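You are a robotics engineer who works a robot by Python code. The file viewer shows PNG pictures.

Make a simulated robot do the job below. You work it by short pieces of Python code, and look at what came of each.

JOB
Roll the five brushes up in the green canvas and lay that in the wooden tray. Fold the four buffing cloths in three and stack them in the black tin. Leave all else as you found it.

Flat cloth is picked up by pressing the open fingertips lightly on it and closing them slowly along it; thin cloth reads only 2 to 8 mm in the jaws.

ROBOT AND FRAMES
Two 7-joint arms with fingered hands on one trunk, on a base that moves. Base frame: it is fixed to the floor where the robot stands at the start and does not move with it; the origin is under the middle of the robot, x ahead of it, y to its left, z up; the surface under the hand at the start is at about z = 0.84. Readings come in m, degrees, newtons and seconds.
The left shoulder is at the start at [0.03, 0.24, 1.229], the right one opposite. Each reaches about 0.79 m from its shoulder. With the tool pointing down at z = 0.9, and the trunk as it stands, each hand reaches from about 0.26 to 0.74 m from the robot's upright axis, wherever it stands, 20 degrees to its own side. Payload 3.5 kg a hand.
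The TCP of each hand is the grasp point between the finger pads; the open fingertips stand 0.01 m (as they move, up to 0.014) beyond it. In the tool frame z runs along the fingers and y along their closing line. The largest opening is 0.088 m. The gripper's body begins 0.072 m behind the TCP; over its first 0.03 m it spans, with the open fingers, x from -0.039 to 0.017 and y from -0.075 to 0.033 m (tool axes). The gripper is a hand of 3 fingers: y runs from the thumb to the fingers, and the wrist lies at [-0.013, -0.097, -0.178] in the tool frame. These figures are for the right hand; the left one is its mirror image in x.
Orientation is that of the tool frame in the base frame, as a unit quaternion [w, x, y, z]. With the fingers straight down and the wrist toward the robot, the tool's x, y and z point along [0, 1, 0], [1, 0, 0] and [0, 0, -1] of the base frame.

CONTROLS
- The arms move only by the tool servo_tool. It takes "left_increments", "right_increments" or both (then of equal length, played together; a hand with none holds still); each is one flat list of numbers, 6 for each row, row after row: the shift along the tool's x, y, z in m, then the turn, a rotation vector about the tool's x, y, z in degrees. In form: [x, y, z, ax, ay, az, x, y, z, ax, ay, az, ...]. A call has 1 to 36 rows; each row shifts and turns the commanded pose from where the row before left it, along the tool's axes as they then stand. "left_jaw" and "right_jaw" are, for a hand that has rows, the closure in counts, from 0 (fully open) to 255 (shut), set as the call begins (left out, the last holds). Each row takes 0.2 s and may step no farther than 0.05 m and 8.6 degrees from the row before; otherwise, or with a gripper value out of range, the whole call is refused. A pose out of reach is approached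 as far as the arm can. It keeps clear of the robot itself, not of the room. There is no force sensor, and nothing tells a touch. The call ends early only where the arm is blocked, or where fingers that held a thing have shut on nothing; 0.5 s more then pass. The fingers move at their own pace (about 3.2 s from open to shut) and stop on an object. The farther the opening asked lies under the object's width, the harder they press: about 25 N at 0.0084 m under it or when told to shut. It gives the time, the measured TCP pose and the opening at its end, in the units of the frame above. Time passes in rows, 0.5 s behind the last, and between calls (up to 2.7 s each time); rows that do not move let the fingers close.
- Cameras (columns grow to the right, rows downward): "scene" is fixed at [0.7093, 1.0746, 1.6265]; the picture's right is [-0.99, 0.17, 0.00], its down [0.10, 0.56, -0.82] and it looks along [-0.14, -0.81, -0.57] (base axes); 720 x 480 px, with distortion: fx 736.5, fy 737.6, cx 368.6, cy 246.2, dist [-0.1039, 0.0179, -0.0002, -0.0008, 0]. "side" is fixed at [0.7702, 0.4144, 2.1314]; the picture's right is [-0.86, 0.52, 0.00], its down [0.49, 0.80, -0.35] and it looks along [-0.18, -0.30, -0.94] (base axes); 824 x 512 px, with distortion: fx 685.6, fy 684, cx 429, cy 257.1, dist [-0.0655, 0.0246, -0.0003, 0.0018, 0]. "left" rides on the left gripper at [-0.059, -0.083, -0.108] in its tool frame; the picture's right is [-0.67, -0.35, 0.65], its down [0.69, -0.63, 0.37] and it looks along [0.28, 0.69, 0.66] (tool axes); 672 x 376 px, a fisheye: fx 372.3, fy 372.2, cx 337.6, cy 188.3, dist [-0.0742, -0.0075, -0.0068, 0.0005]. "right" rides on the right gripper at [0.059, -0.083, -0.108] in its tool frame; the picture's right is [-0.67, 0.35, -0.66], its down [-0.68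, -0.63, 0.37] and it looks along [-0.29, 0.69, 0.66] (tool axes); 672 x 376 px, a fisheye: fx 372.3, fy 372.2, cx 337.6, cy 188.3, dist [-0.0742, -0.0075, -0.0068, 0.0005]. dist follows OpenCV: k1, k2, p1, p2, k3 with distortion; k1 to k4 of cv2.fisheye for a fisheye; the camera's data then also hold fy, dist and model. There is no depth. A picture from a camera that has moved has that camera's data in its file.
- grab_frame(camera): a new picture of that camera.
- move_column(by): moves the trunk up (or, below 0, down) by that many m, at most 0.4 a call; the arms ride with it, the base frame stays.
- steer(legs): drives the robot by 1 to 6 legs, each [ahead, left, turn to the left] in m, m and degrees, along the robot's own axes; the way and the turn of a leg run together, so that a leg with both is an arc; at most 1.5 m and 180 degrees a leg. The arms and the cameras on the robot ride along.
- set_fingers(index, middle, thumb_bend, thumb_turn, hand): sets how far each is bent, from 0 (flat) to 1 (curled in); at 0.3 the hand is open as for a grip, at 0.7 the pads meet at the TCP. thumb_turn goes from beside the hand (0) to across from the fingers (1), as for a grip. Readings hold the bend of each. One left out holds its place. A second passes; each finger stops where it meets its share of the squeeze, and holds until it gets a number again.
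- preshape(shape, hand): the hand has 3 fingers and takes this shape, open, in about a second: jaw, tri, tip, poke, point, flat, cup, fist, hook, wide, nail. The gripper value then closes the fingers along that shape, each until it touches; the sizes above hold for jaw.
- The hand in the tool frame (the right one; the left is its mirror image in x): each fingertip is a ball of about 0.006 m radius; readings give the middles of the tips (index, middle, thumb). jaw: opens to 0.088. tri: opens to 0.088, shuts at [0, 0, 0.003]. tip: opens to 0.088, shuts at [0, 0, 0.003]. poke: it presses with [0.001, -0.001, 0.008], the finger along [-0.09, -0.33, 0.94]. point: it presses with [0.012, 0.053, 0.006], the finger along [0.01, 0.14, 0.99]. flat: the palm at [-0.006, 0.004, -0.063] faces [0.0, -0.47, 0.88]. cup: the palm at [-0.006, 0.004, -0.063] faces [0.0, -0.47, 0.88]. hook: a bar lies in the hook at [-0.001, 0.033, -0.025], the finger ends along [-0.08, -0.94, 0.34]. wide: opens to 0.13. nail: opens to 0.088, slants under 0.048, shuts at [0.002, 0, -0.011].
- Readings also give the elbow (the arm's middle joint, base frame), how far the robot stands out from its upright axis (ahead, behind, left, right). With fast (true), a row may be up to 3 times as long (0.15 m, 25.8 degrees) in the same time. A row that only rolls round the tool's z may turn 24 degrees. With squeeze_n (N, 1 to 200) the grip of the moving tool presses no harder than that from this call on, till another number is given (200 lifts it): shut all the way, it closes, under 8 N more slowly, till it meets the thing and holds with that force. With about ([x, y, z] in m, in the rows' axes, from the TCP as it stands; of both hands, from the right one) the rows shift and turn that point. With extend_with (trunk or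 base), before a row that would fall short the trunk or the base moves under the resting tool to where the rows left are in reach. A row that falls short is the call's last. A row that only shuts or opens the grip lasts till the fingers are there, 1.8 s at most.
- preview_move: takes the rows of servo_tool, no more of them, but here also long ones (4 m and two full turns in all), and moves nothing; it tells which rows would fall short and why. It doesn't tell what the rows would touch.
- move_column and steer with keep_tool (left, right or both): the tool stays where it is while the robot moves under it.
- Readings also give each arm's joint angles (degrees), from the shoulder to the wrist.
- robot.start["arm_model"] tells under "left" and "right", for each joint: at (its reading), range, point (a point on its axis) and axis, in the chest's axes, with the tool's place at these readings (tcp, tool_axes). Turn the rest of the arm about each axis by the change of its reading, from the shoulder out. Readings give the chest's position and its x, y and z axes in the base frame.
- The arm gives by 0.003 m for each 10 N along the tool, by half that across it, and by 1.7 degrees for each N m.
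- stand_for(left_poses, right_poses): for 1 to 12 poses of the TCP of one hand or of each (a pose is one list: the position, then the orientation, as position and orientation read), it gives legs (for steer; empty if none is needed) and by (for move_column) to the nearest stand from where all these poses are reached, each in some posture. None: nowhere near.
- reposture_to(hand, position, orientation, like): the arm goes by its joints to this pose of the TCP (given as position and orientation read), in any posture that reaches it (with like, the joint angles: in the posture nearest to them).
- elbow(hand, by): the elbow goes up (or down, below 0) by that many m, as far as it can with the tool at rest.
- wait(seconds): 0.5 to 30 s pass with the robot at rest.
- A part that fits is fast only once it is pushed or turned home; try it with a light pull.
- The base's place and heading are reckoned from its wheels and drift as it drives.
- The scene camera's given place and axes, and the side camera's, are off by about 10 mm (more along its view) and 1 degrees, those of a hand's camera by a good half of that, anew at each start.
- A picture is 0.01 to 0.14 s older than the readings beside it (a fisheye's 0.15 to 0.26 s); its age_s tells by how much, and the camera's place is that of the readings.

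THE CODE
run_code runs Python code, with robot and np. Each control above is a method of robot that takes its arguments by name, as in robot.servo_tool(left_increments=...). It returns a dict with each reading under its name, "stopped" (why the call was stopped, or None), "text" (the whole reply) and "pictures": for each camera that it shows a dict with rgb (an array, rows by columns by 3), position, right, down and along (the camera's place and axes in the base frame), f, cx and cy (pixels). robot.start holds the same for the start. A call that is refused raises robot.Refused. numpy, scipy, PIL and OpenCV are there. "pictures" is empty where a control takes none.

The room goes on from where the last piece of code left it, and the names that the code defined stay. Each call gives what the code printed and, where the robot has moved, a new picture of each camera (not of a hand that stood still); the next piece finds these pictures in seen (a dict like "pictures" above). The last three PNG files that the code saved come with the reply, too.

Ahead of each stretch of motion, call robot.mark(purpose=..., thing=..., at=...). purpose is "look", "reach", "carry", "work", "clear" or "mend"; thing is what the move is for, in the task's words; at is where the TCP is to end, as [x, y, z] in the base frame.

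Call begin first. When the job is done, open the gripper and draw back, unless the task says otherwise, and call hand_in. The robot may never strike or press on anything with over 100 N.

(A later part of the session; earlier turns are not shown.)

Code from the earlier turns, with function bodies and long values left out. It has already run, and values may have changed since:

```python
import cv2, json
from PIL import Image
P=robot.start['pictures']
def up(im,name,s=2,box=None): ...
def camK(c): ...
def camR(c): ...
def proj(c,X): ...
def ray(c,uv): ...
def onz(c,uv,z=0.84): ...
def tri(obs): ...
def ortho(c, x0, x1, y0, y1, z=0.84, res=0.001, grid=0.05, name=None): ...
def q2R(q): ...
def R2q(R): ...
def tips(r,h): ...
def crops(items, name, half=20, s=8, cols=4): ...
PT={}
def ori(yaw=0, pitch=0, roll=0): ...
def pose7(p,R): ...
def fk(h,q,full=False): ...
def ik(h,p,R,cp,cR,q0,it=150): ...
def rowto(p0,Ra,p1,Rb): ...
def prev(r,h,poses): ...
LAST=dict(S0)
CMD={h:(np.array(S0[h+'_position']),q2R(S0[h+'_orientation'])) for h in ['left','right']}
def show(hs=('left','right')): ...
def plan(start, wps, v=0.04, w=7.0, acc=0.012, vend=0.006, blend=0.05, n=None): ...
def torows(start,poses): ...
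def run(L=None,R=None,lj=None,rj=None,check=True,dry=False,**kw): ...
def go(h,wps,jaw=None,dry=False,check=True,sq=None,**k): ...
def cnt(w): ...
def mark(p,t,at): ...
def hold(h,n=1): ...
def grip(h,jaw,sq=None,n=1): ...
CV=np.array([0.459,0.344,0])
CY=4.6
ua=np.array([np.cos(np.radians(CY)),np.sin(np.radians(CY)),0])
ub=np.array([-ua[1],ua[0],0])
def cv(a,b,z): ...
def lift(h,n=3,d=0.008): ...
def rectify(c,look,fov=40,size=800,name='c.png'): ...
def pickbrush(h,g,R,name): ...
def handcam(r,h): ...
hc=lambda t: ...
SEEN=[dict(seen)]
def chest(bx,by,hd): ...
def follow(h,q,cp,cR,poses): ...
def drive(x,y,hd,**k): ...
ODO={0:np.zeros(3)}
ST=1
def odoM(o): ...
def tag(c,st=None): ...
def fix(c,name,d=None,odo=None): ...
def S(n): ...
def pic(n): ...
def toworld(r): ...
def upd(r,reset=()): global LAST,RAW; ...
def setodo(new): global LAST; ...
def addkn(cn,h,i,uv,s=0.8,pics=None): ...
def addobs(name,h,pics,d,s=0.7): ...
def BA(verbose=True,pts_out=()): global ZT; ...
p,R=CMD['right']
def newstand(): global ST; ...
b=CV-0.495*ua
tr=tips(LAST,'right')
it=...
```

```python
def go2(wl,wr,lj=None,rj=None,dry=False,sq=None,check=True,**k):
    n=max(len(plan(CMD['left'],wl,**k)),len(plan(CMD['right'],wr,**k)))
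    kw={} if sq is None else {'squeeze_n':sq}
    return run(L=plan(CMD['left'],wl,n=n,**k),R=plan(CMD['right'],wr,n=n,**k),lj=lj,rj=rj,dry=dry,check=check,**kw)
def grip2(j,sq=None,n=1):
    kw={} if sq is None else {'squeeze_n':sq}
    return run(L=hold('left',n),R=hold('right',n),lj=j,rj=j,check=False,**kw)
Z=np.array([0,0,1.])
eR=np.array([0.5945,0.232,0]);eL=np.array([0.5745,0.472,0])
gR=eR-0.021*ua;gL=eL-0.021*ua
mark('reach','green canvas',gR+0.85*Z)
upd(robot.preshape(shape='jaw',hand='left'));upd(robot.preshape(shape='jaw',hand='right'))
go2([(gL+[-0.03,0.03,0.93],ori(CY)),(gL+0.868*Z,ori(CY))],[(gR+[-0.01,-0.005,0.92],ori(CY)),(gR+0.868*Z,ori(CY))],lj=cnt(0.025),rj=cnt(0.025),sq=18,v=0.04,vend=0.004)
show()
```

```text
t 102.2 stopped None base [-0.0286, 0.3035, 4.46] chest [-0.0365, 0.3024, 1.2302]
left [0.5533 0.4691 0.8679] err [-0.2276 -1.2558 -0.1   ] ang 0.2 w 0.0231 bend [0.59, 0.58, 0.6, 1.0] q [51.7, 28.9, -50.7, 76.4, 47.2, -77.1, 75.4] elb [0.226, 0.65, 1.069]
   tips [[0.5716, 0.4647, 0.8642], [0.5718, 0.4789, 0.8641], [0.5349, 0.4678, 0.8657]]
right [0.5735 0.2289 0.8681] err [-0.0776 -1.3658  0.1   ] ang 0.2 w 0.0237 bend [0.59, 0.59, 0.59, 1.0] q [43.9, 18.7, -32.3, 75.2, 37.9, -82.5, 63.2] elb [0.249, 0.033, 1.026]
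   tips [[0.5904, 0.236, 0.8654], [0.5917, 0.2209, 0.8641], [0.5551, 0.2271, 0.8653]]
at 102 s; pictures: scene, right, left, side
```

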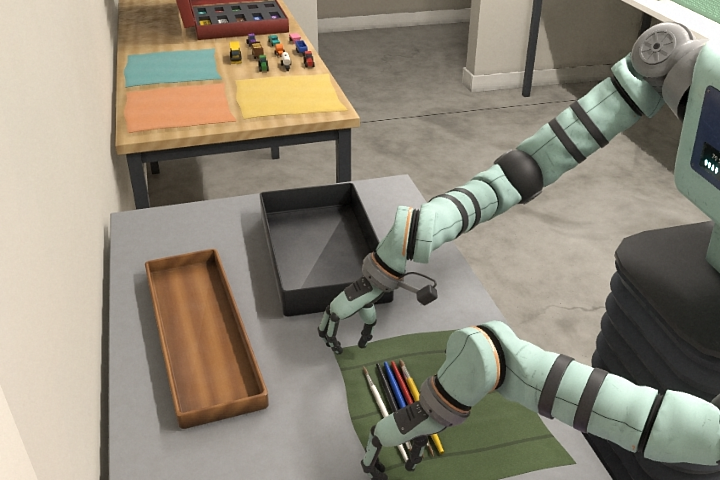

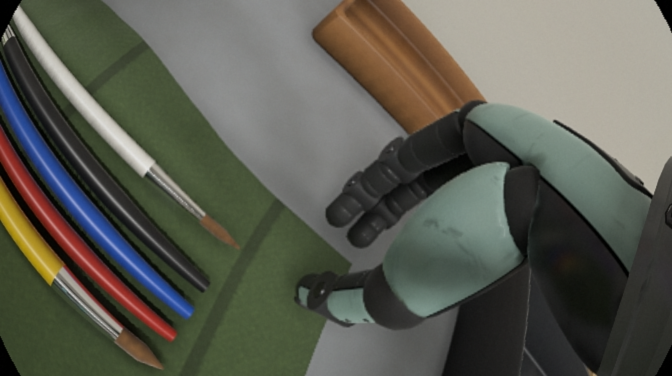

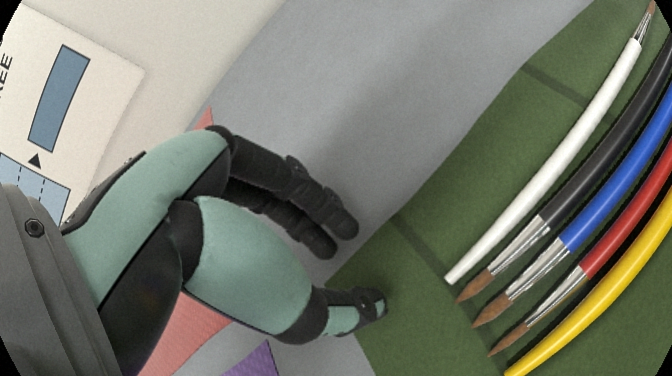

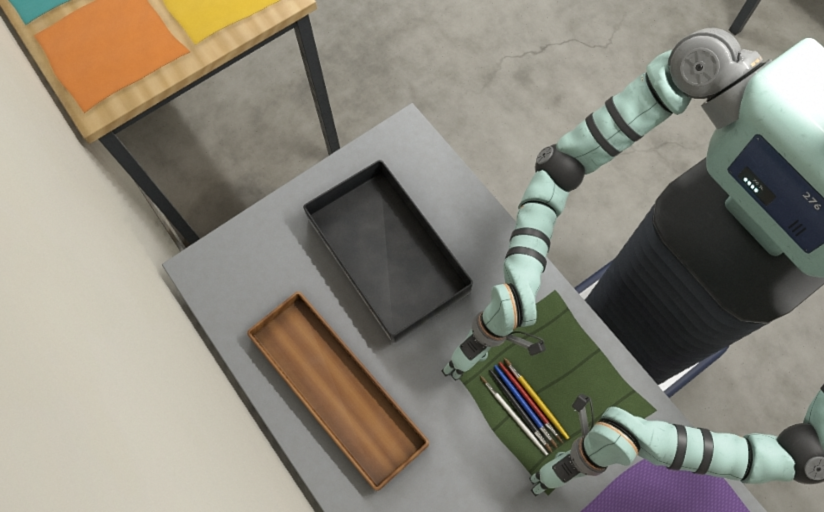

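```python
SEEN.append(dict(seen))
def omark(c,x0,x1,y0,y1,pts,z=0.842,res=0.0003,grid=0.02,name=None):
    im=ortho(c,x0,x1,y0,y1,z=z,res=res,grid=grid).copy()
    for p in pts: cv2.circle(im,(int((y1-p[1])/res),int((x1-p[0])/res)),max(2,int(0.006/res)),(255,0,255),1)
    if name: Image.fromarray(im).save(name)
    return im
a=omark(S('left'),0.48,0.64,0.36,0.54,tips(LAST,'left'));b=omark(S('right'),0.48,0.64,0.17,0.35,tips(LAST,'right'))
Image.fromarray(np.hstack([a,b[:a.shape[0]]])).save('a.png')
```

```text
at 102 s; pictures: a.png
```

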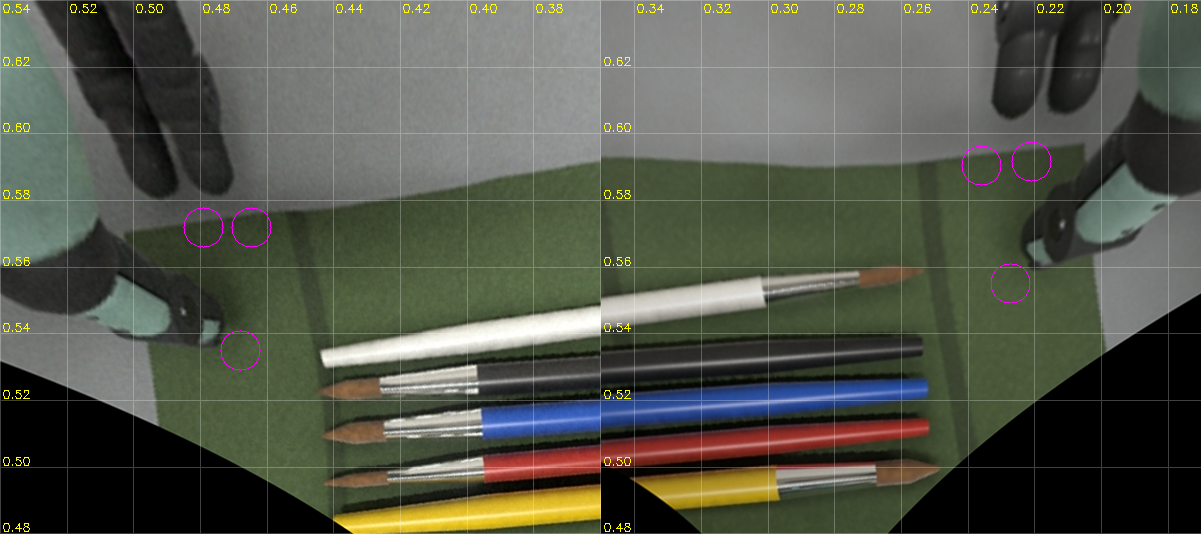

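```python
go2([(gL+0.8505*Z,ori(CY))],[(gR+0.8505*Z,ori(CY))],v=0.008,acc=0.004,vend=0.002);show()
mark('work','green canvas',gR+0.85*Z)
grip2(255,18);show()
```

```text
t 103.4 stopped None base [-0.0286, 0.3035, 4.46] chest [-0.0368, 0.3024, 1.2302]
left [0.5529 0.4701 0.8509] err [-0.6276 -0.2458  0.4   ] ang 0.2 w 0.0231 bend [0.59, 0.58, 0.6, 1.0] q [50.8, 28.0, -51.5, 74.0, 45.1, -74.0, 74.4] elb [0.224, 0.646, 1.063]
   tips [[0.5712, 0.4657, 0.8472], [0.5714, 0.4799, 0.8471], [0.5345, 0.4688, 0.8487]]
right [0.5741 0.2293 0.8506] err [ 0.5224 -1.0658  0.1   ] ang 0.2 w 0.0237 bend [0.59, 0.59, 0.59, 1.0] q [43.5, 18.1, -33.4, 72.3, 35.9, -78.7, 62.4] elb [0.247, 0.035, 1.024]
   tips [[0.591, 0.2363, 0.8479], [0.5924, 0.2224, 0.8476], [0.5557, 0.2274, 0.8478]]
t 105.2 stopped None base [-0.0286, 0.3035, 4.46] chest [-0.0371, 0.3024, 1.2302]
left [0.5529 0.4702 0.8509] err [-0.6276 -0.1458  0.4   ] ang 0.2 w 0.0 bend [0.68, 0.72, 0.7, 1.0] q [50.8, 28.0, -51.4, 73.9, 45.2, -73.9, 74.4] elb [0.224, 0.646, 1.063]
   tips [[0.5577, 0.4649, 0.8467], [0.5528, 0.4789, 0.8474], [0.5486, 0.4681, 0.847]]
right [0.5737 0.2291 0.8508] err [ 0.1224 -1.1658  0.3   ] ang 0.2 w 0.0 bend [0.7, 0.71, 0.7, 1.0] q [43.5, 18.2, -33.3, 72.4, 36.0, -78.8, 62.4] elb [0.247, 0.035, 1.024]
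   tips [[0.5763, 0.2342, 0.847], [0.5759, 0.2213, 0.8472], [0.5694, 0.2285, 0.8484]]
at 105 s; pictures: scene, right, left, side
```

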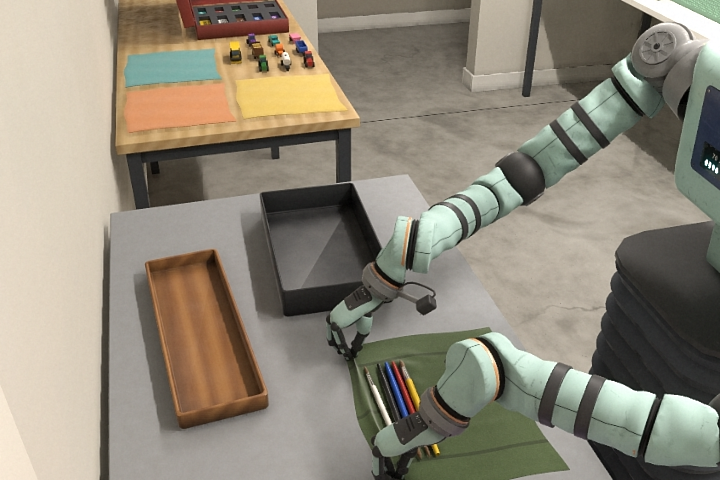

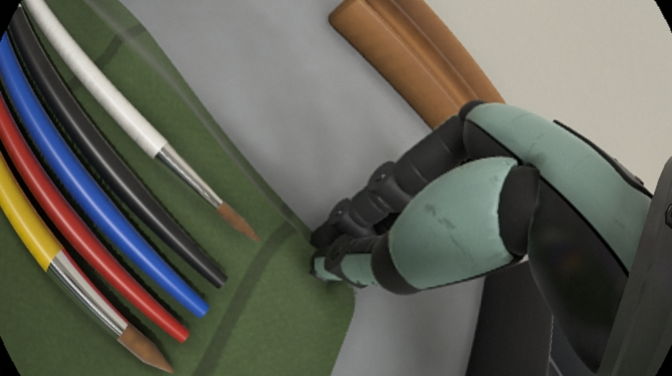

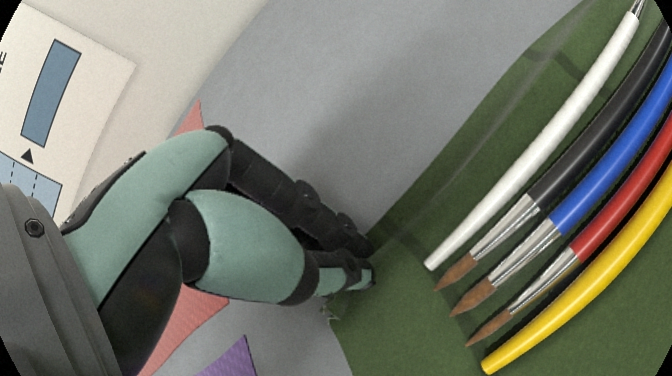

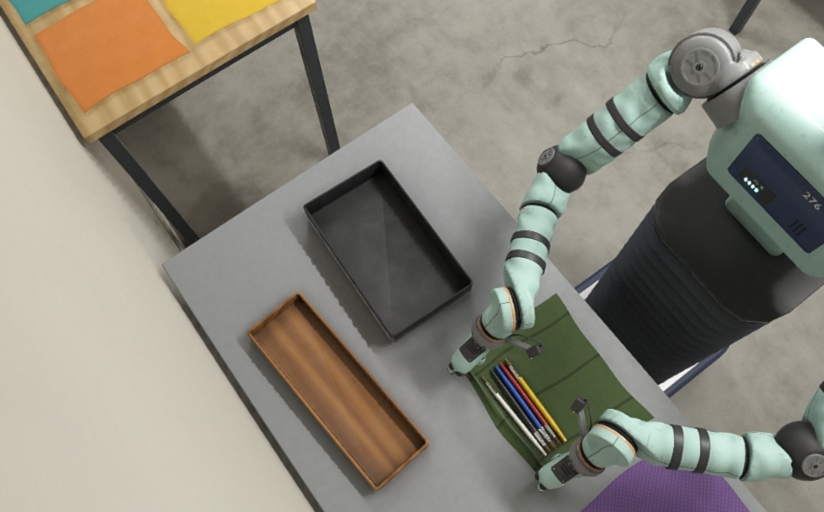

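```python
SEEN.append(dict(seen))
up(seen['right']['rgb'],'a.png',4,(180,140,460,376));up(seen['left']['rgb'],'b.png',4,(250,140,530,376))
im=np.hstack([cv2.resize(seen['scene']['rgb'][300:480,300:500],None,fx=4,fy=4,interpolation=cv2.INTER_CUBIC),cv2.resize(seen['side']['rgb'][332:512,430:630],None,fx=4,fy=4,interpolation=cv2.INTER_CUBIC)]);Image.fromarray(im).save('c.png')
```

```text
at 105 s; pictures: a.png, b.png, c.png
```

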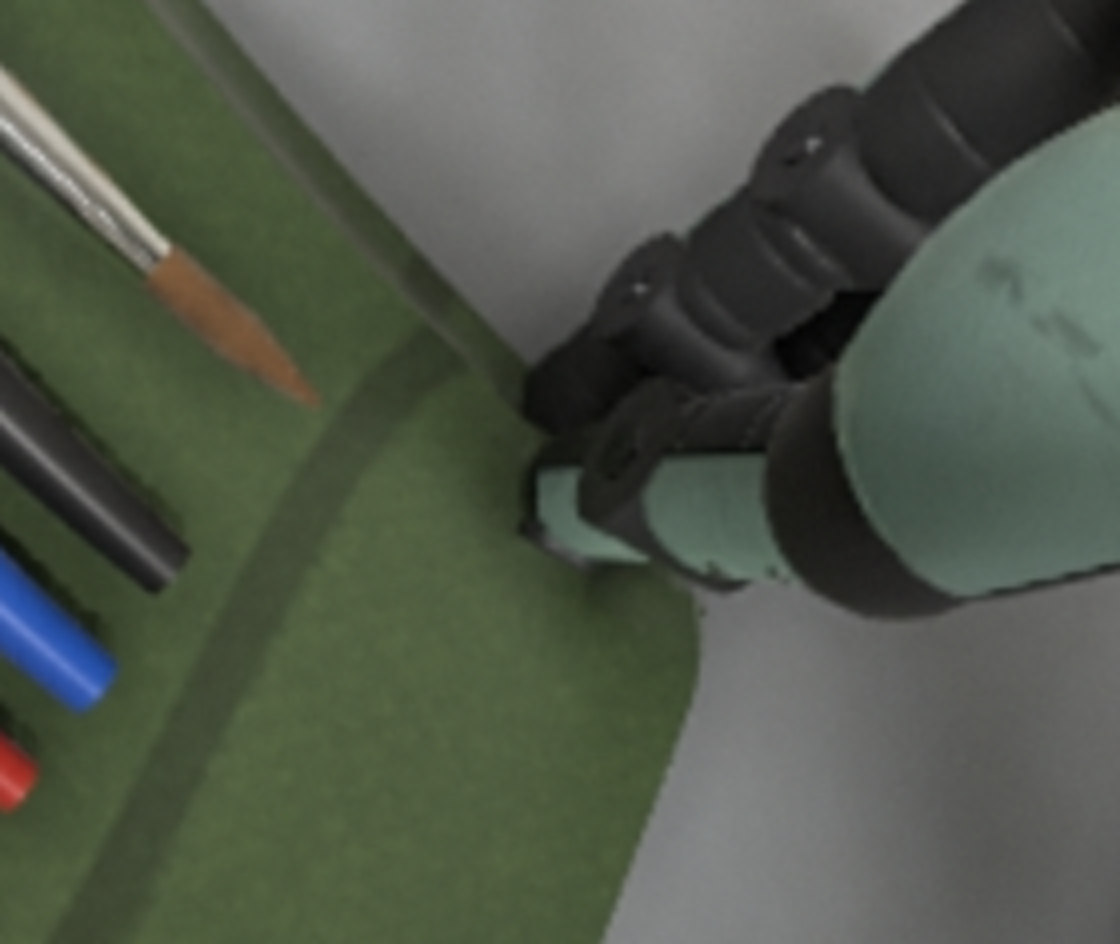

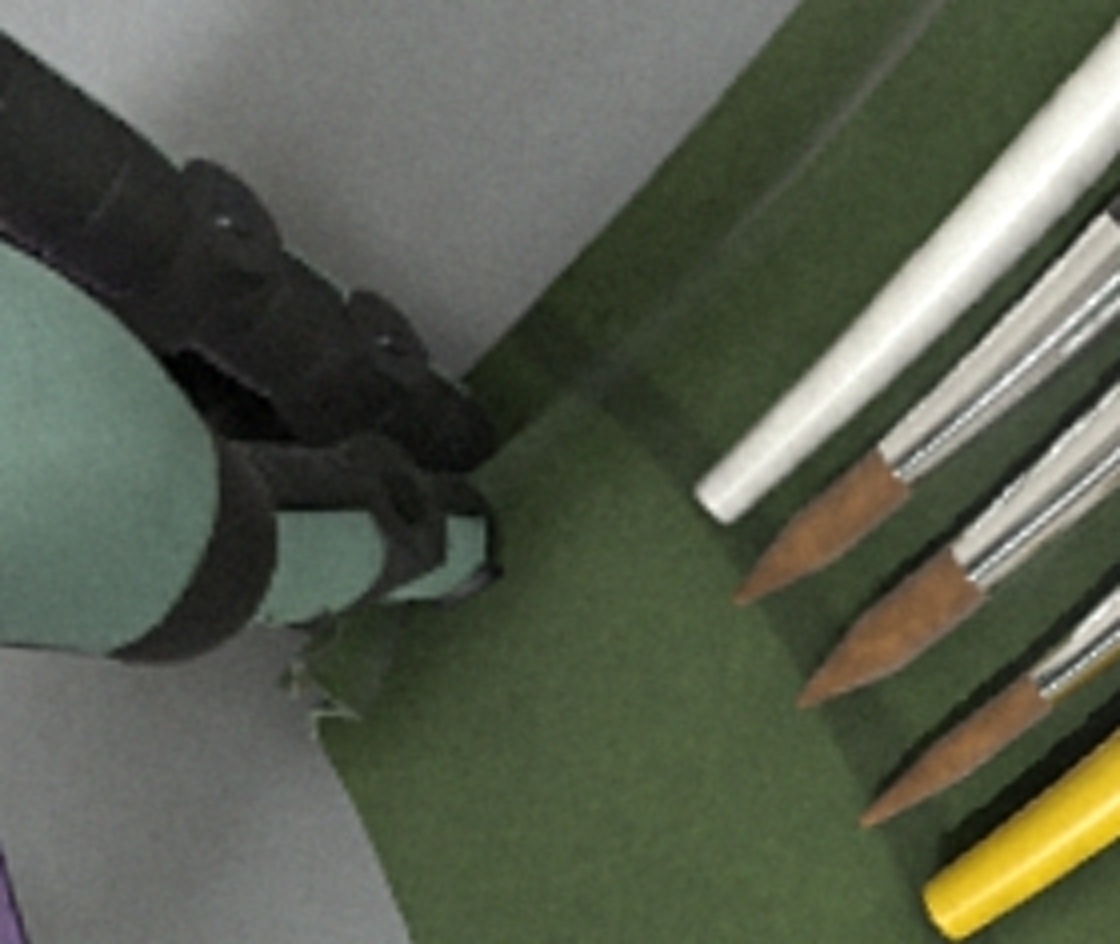

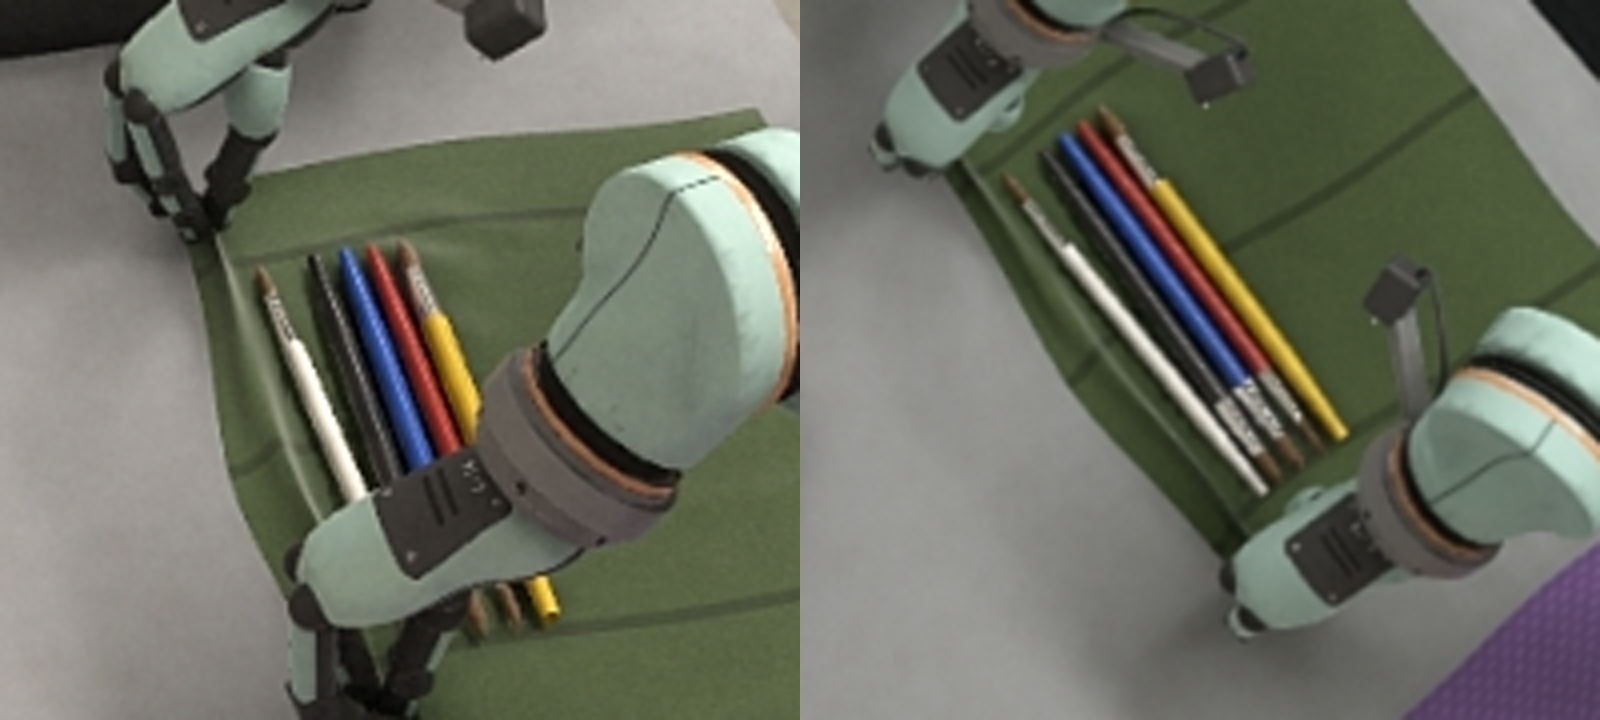

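```python
def both(dl,z,pitch=0,db=0):
    return (gL+dl*ua+db*ub+z*Z,ori(CY,pitch)),(gR+dl*ua-db*ub+z*Z,ori(CY,pitch))
def seq(lst,**k):
    w=[both(*a) for a in lst];return go2([x[0] for x in w],[x[1] for x in w],**k)
mark('work','green canvas',gR-0.05*ua+0.87*Z)
seq([(-0.002,0.868,3),(-0.014,0.885,8)],v=0.010,acc=0.004,vend=0.003,blend=0.015);show()
```

```text
t 106.8 stopped None base [-0.0286, 0.3035, 4.46] chest [-0.0371, 0.3024, 1.2307]
left [0.5389 0.4686 0.8856] err [-0.6727 -0.623   0.6   ] ang 0.2 w 0.0 bend [0.68, 0.71, 0.7, 1.0] q [47.4, 32.4, -51.1, 87.8, 37.8, -78.2, 82.8] elb [0.207, 0.67, 1.059]
   tips [[0.5433, 0.4635, 0.8814], [0.5399, 0.4747, 0.8828], [0.5352, 0.4666, 0.8811]]
right [0.5593 0.2279 0.8848] err [-0.3227 -1.333  -0.2   ] ang 0.2 w 0.0 bend [0.7, 0.71, 0.7, 1.0] q [38.1, 20.8, -33.0, 86.5, 29.9, -81.1, 66.6] elb [0.227, 0.014, 1.009]
   tips [[0.5605, 0.2322, 0.8822], [0.562, 0.2201, 0.8815], [0.5554, 0.2272, 0.8818]]
at 107 s; pictures: scene, right, left, side
```

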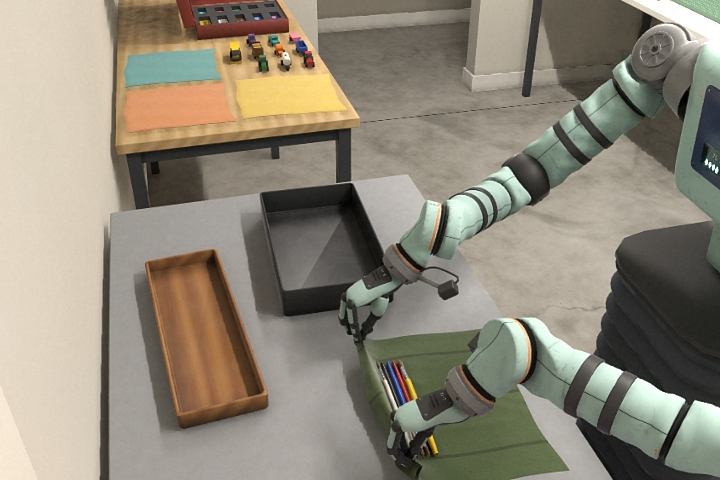

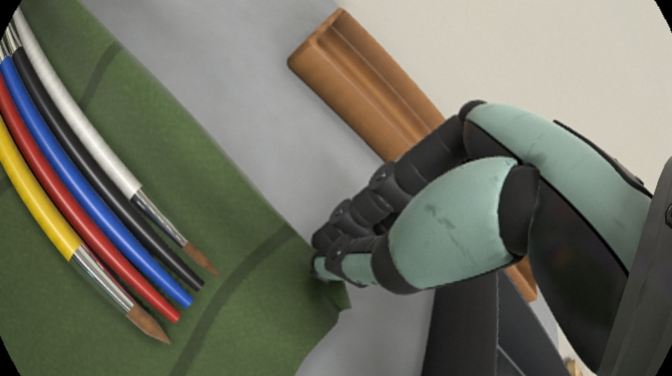

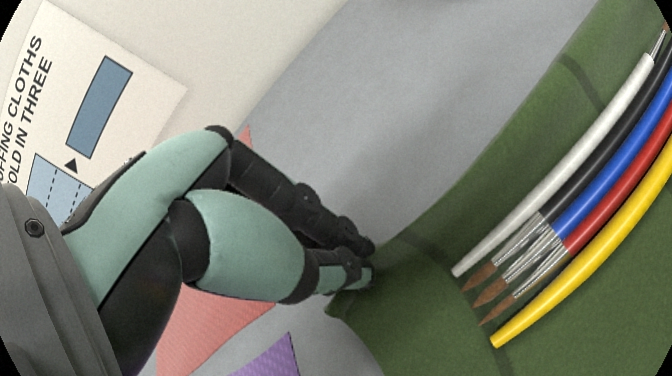

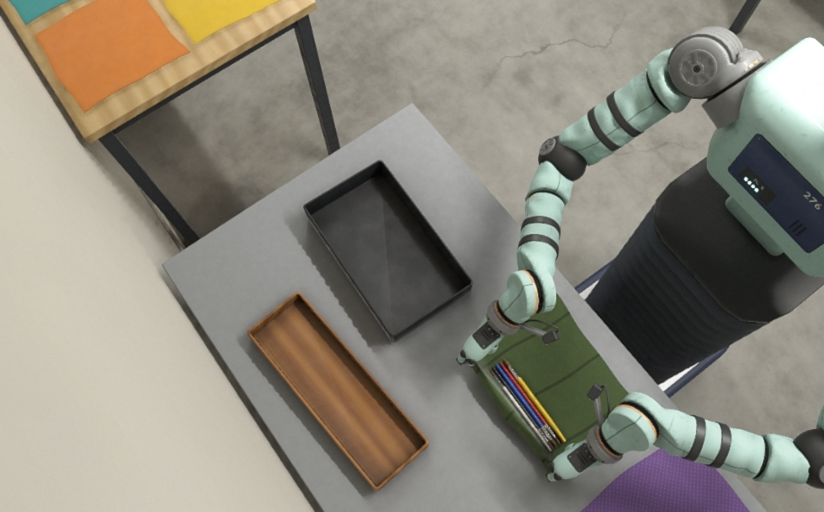

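```python
SEEN.append(dict(seen))
def AB(X): X=np.atleast_2d(X);return np.c_[(X-CV)@ua,(X-CV)@ub,X[:,2]].round(4)
X,e=tri([(S('left'),(562,54)),(S('right'),(119,42))]);print('mid edge',AB(X),e)
print('brush ends',AB(onz(S('left'),[(454,274),(493,345)],0.847)),AB(onz(S('right'),[(219,275),(169,344)],0.847)))
print('tcp',AB(np.array([LAST['left_position'],LAST['right_position']])))
im=np.hstack([cv2.resize(seen['scene']['rgb'][300:480,300:500],None,fx=4,fy=4,interpolation=cv2.INTER_CUBIC),cv2.resize(seen['side']['rgb'][332:512,430:630],None,fx=4,fy=4,interpolation=cv2.INTER_CUBIC)]);Image.fromarray(im).save('c.png')
up(seen['right']['rgb'],'a.png',2);up(seen['left']['rgb'],'b.png',2)
```

```text
mid edge [[ 0.0886 -0.0057  0.8829]] [0.00014096905468790575, 0.00014096905468779898]
brush ends [[0.0769 0.0924 0.847 ]
 [0.0374 0.0934 0.847 ]] [[ 0.0717 -0.0996  0.847 ]
 [ 0.0329 -0.0969  0.847 ]]
tcp [[ 0.0897  0.1178  0.8856]
 [ 0.0907 -0.1238  0.8848]]
at 107 s; pictures: c.png, a.png, b.png
```

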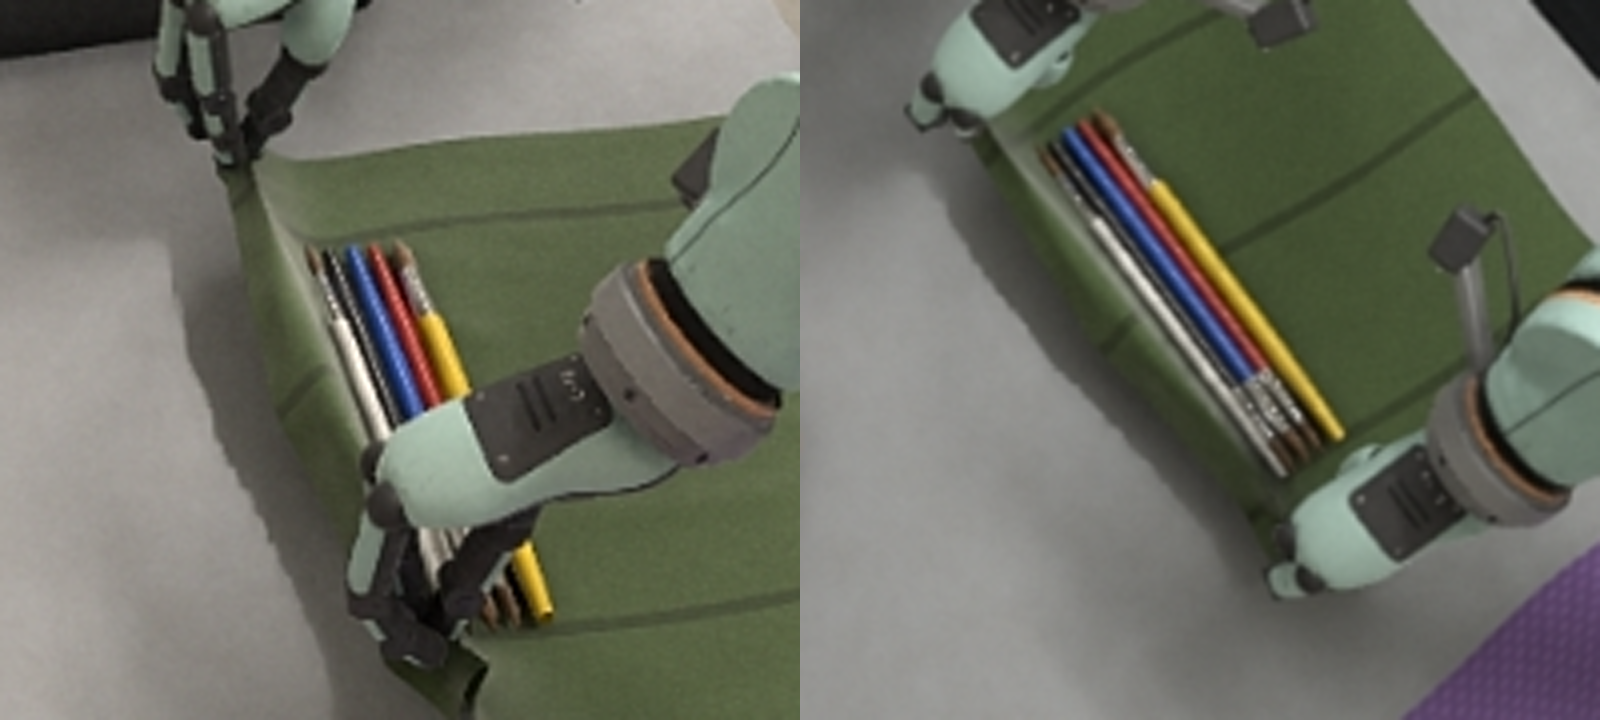

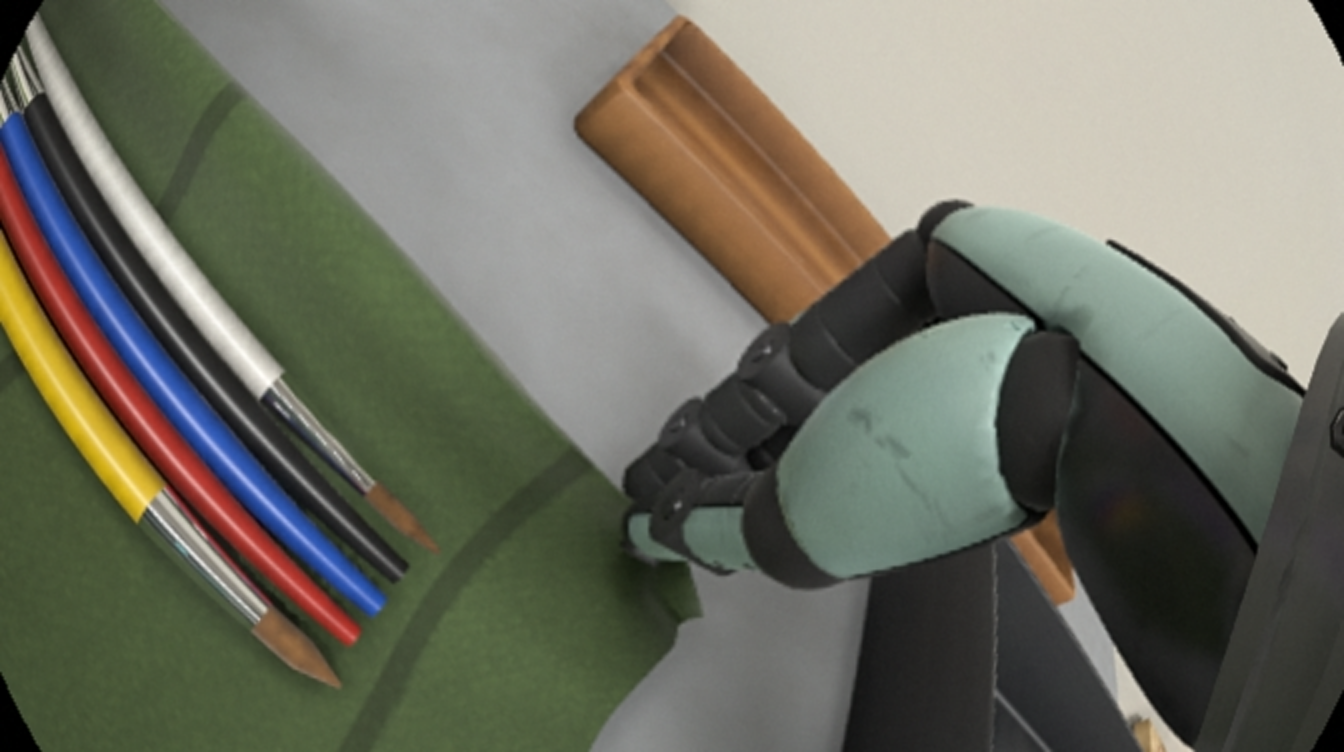

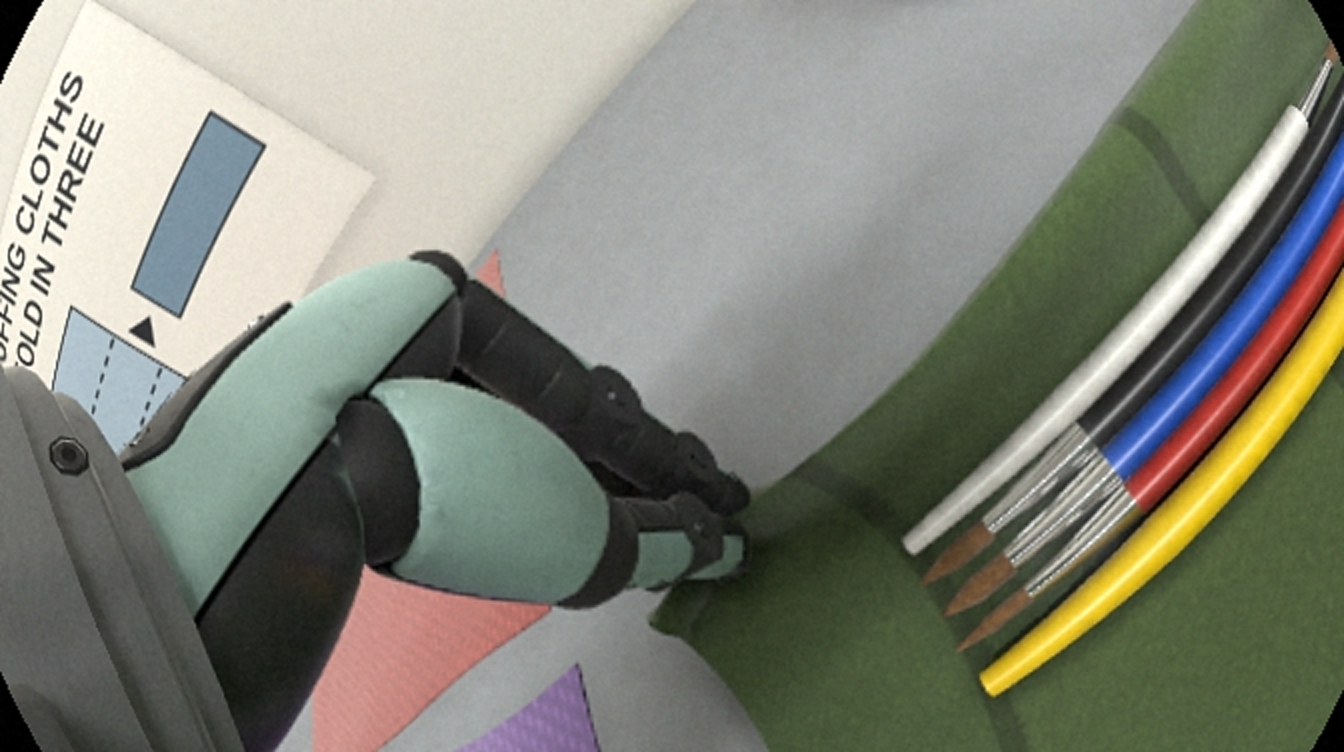

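```python
seq([(-0.04,0.882,17),(-0.064,0.872,24),(-0.073,0.862,27)],v=0.010,acc=0.004,vend=0.003,blend=0.015);show()
```

```text
t 109.9 stopped None base [-0.0286, 0.3035, 4.46] chest [-0.0379, 0.3023, 1.2304]
left [0.4803 0.4634 0.8614] err [-0.4628 -1.0513 -0.6   ] ang 0.1 w 0.0 bend [0.68, 0.71, 0.7, 1.0] q [31.8, 34.2, -56.1, 101.7, 0.9, -74.5, 99.5] elb [0.137, 0.69, 1.01]
   tips [[0.4858, 0.4584, 0.8587], [0.4821, 0.4696, 0.8592], [0.4782, 0.4615, 0.8559]]
right [0.5005 0.2233 0.8617] err [-0.3128 -1.1613 -0.3   ] ang 0.2 w 0.0 bend [0.7, 0.71, 0.7, 1.0] q [21.9, 24.5, -41.2, 100.8, -4.2, -67.1, 80.1] elb [0.149, -0.023, 0.969]
   tips [[0.5025, 0.2277, 0.8597], [0.5042, 0.2156, 0.8592], [0.4978, 0.2228, 0.8576]]
at 110 s; pictures: scene, right, left, side
```

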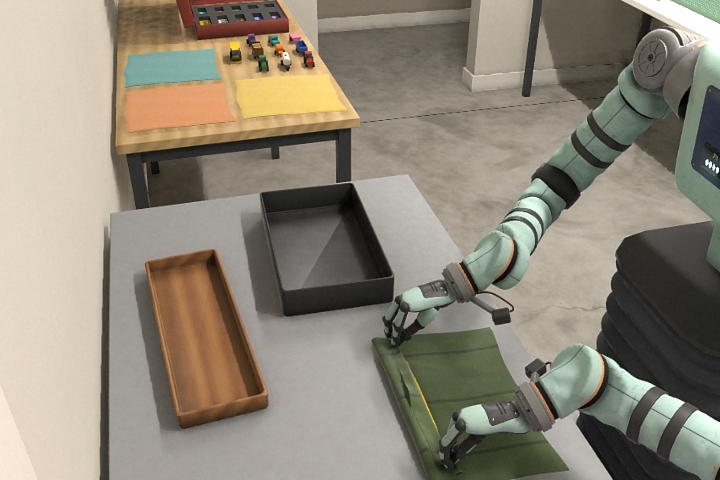

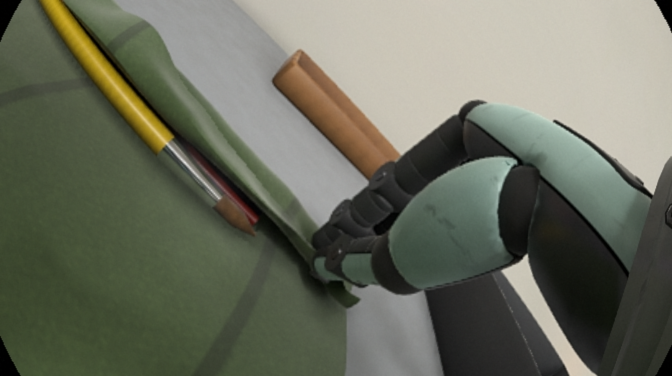

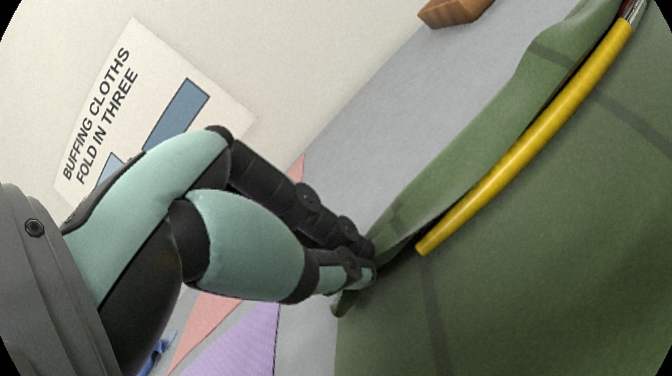

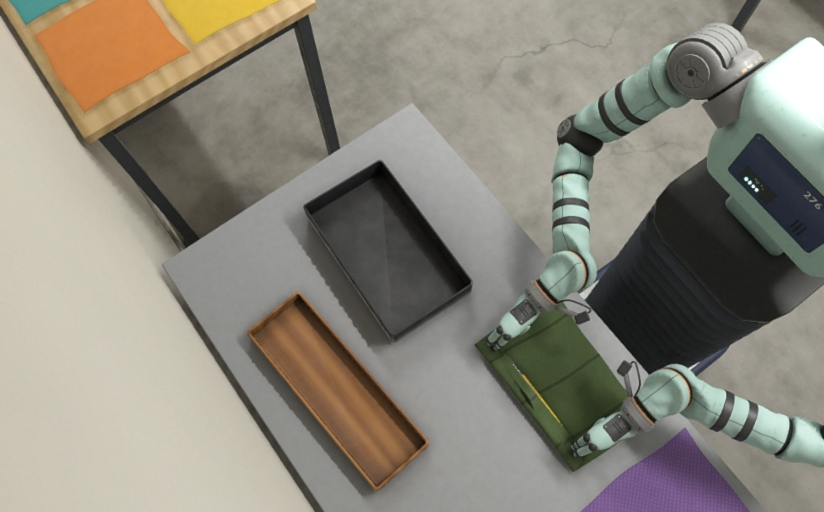

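```python
SEEN.append(dict(seen))
def look2(name='c.png',sb=(330,300,590,480),db=(440,300,700,480),s=3):
    a=seen['scene']['rgb'][sb[1]:sb[3],sb[0]:sb[2]];b=seen['side']['rgb'][db[1]:db[3],db[0]:db[2]]
    Image.fromarray(np.hstack([cv2.resize(x,None,fx=s,fy=s,interpolation=cv2.INTER_CUBIC) for x in(a,b)])).save(name)
def cortho(c,name=None,z=0.85,a0=-0.16,a1=0.2,b0=-0.2,b1=0.2,res=0.0005,org=None,yaw=None,grid=0.02):
    org=CV if org is None else org;yaw=CY if yaw is None else yaw
    u=np.array([np.cos(np.radians(yaw)),np.sin(np.radians(yaw)),0]);v=np.array([-u[1],u[0],0])
    A,B=np.meshgrid(np.arange(a1,a0,-res),np.arange(b1,b0,-res),indexing='ij')
    X=org+A.reshape(-1,1)*u+B.reshape(-1,1)*v;X[:,2]=z
    uv=proj(c,X).reshape(A.shape+(2,)).astype(np.float32)
    im=cv2.remap(np.ascontiguousarray(c['rgb']),uv[...,0],uv[...,1],cv2.INTER_CUBIC);ov=im.copy()
    xs=np.arange(np.ceil(a0/grid)*grid,a1,grid);ys=np.arange(np.ceil(b0/grid)*grid,b1,grid)
    for x in xs: r=int(round((a1-x)/res));cv2.line(ov,(0,r),(im.shape[1],r),(255,255,255),1)
    for y in ys: k=int(round((b1-y)/res));cv2.line(ov,(k,0),(k,im.shape[0]),(255,255,255),1)
    im=cv2.addWeighted(im,0.85,ov,0.15,0)
    for x in xs: cv2.putText(im,'%.2f'%x,(2,int(round((a1-x)/res))-2),0,0.35,(255,255,0),1)
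    for y in ys: cv2.putText(im,'%.2f'%y,(int(round((b1-y)/res))+1,12),0,0.35,(255,255,0),1)
    if name: Image.fromarray(im).save(name)
    return im
def pair(z=0.85,name='a.png',**k): Image.fromarray(np.hstack([cortho(S('side'),z=z,**k),cortho(S('scene'),z=z,**k)])).save(name)
pair(0.852);look2()
```

```text
at 110 s; pictures: a.png, c.png
```

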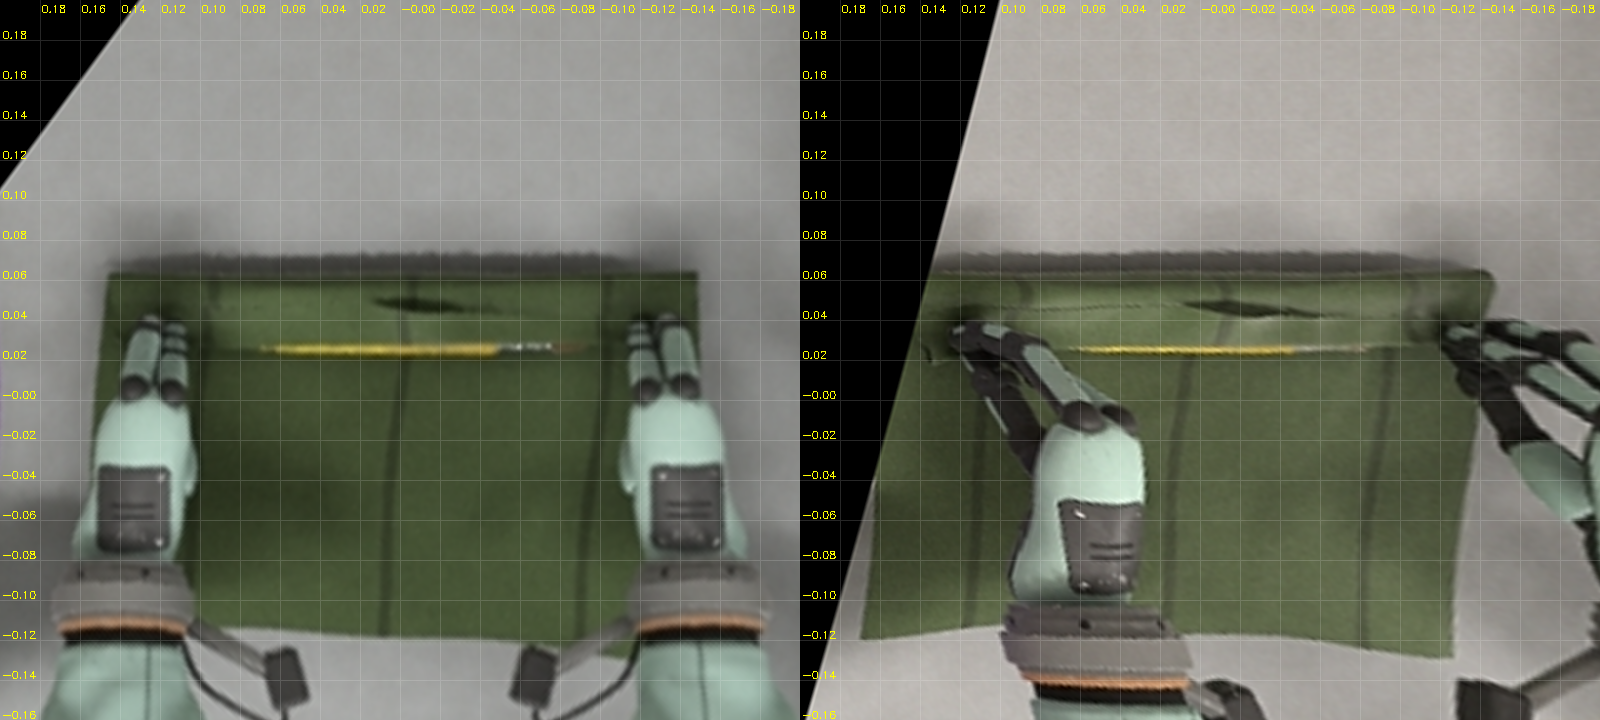

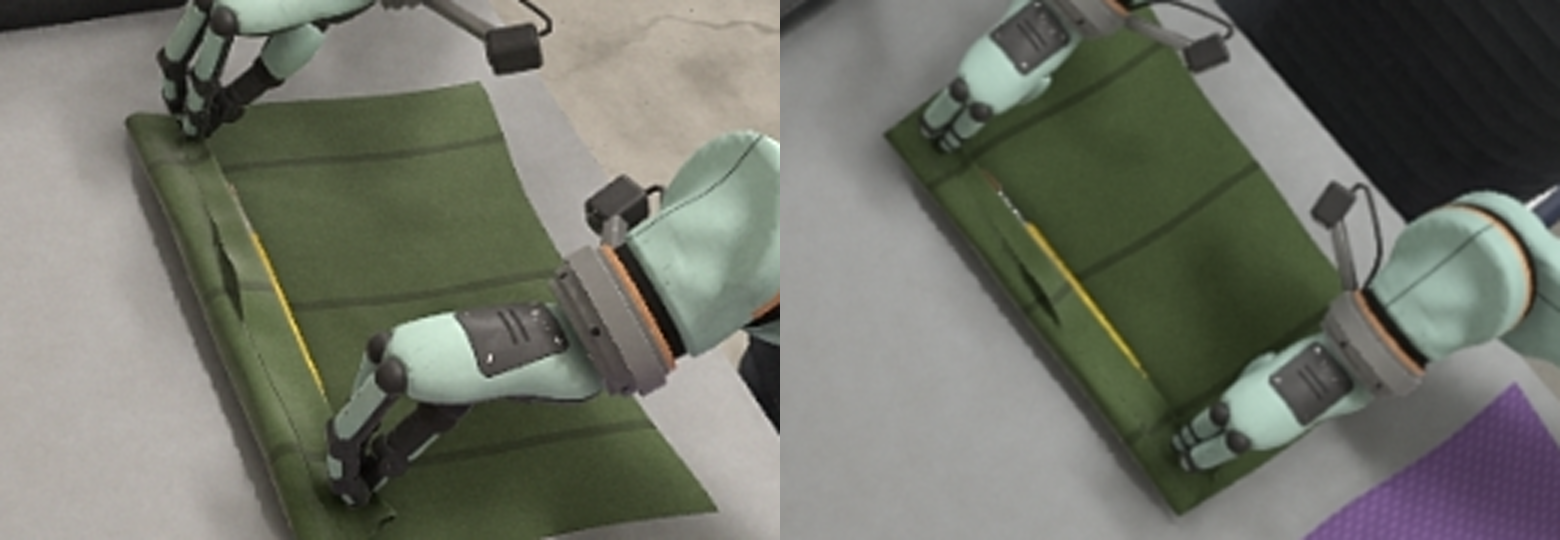

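```python
grip2(cnt(0.025),18)
mark('reach','green canvas',cv(-0.10,-0.12,0.868))
seq([(-0.095,0.866,24),(-0.125,0.885,15)],v=0.012,acc=0.005,vend=0.004,blend=0.015);show()
```

```text
t 113.4 stopped None base [-0.0286, 0.3035, 4.46] chest [-0.038, 0.3023, 1.2303]
left [0.4286 0.4603 0.8849] err [-0.3403  0.049  -0.1   ] ang 0.2 w 0.0267 bend [0.59, 0.59, 0.58, 1.0] q [29.6, 35.9, -50.6, 114.9, 22.7, -90.8, 93.7] elb [0.128, 0.7, 1.01]
   tips [[0.4478, 0.4571, 0.8864], [0.4472, 0.4718, 0.8867], [0.411, 0.4598, 0.8782]]
right [0.4488 0.2191 0.8847] err [-0.1803 -1.161  -0.3   ] ang 0.3 w 0.0235 bend [0.58, 0.58, 0.59, 1.0] q [18.4, 22.8, -35.7, 113.8, 16.0, -87.3, 73.5] elb [0.132, -0.02, 0.961]
   tips [[0.4675, 0.2261, 0.8853], [0.468, 0.2118, 0.8851], [0.4307, 0.218, 0.8773]]
at 113 s; pictures: scene, right, left, side
```

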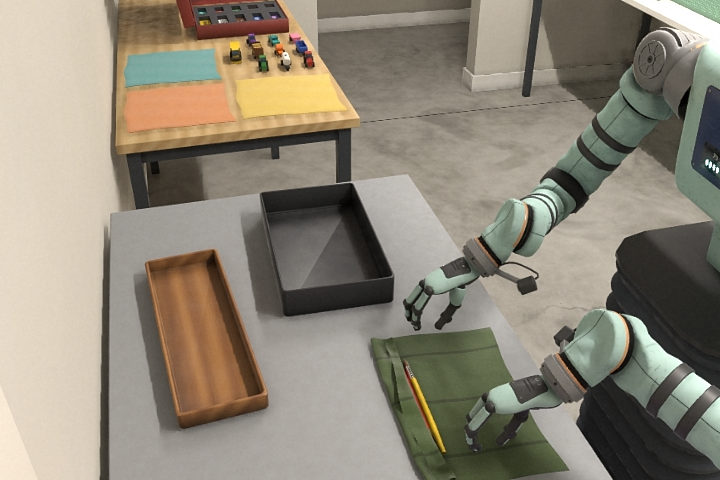

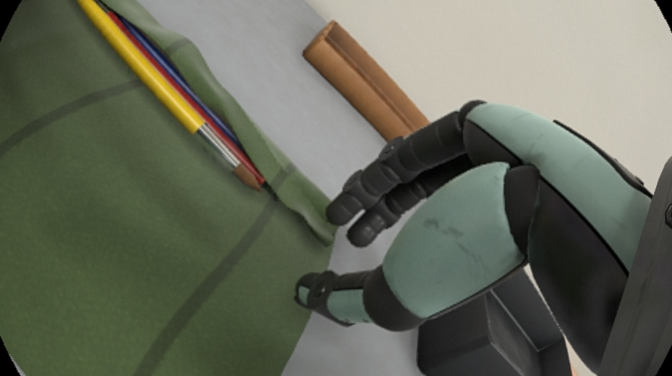

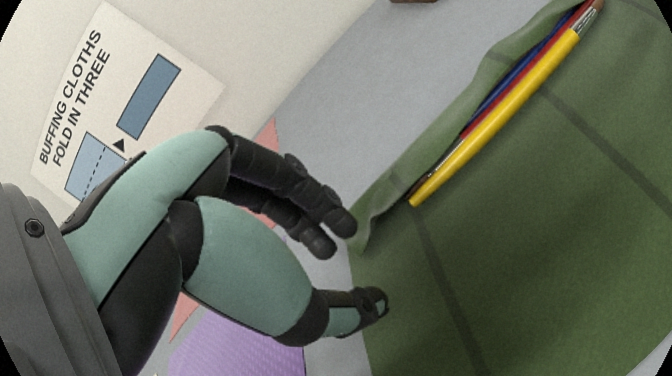

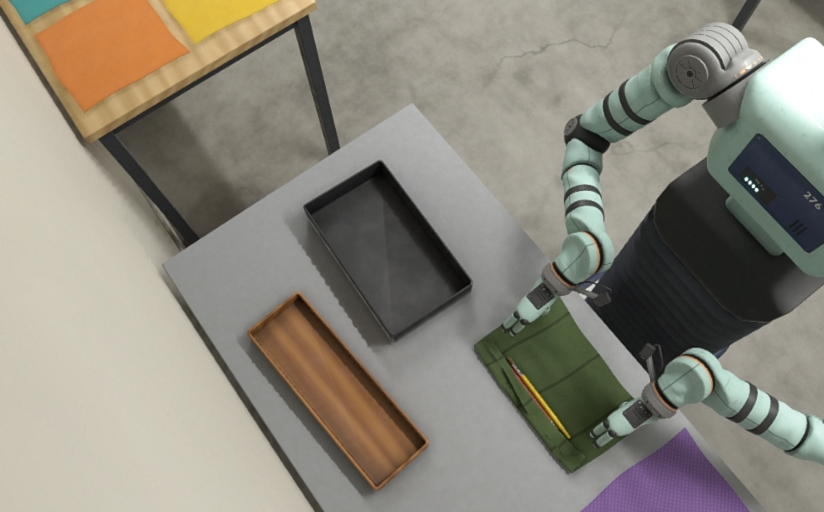

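```python
SEEN.append(dict(seen))
pair(0.852);look2(s=4,sb=(350,320,550,480),db=(460,320,660,480))
Image.fromarray(np.hstack([cv2.resize(seen['left']['rgb'][0:280,330:630],None,fx=2.6,fy=2.6,interpolation=cv2.INTER_CUBIC),cv2.resize(seen['right']['rgb'][0:280,60:360],None,fx=2.6,fy=2.6,interpolation=cv2.INTER_CUBIC)])).save('b.png')
```

```text
at 113 s; pictures: a.png, c.png, b.png
```

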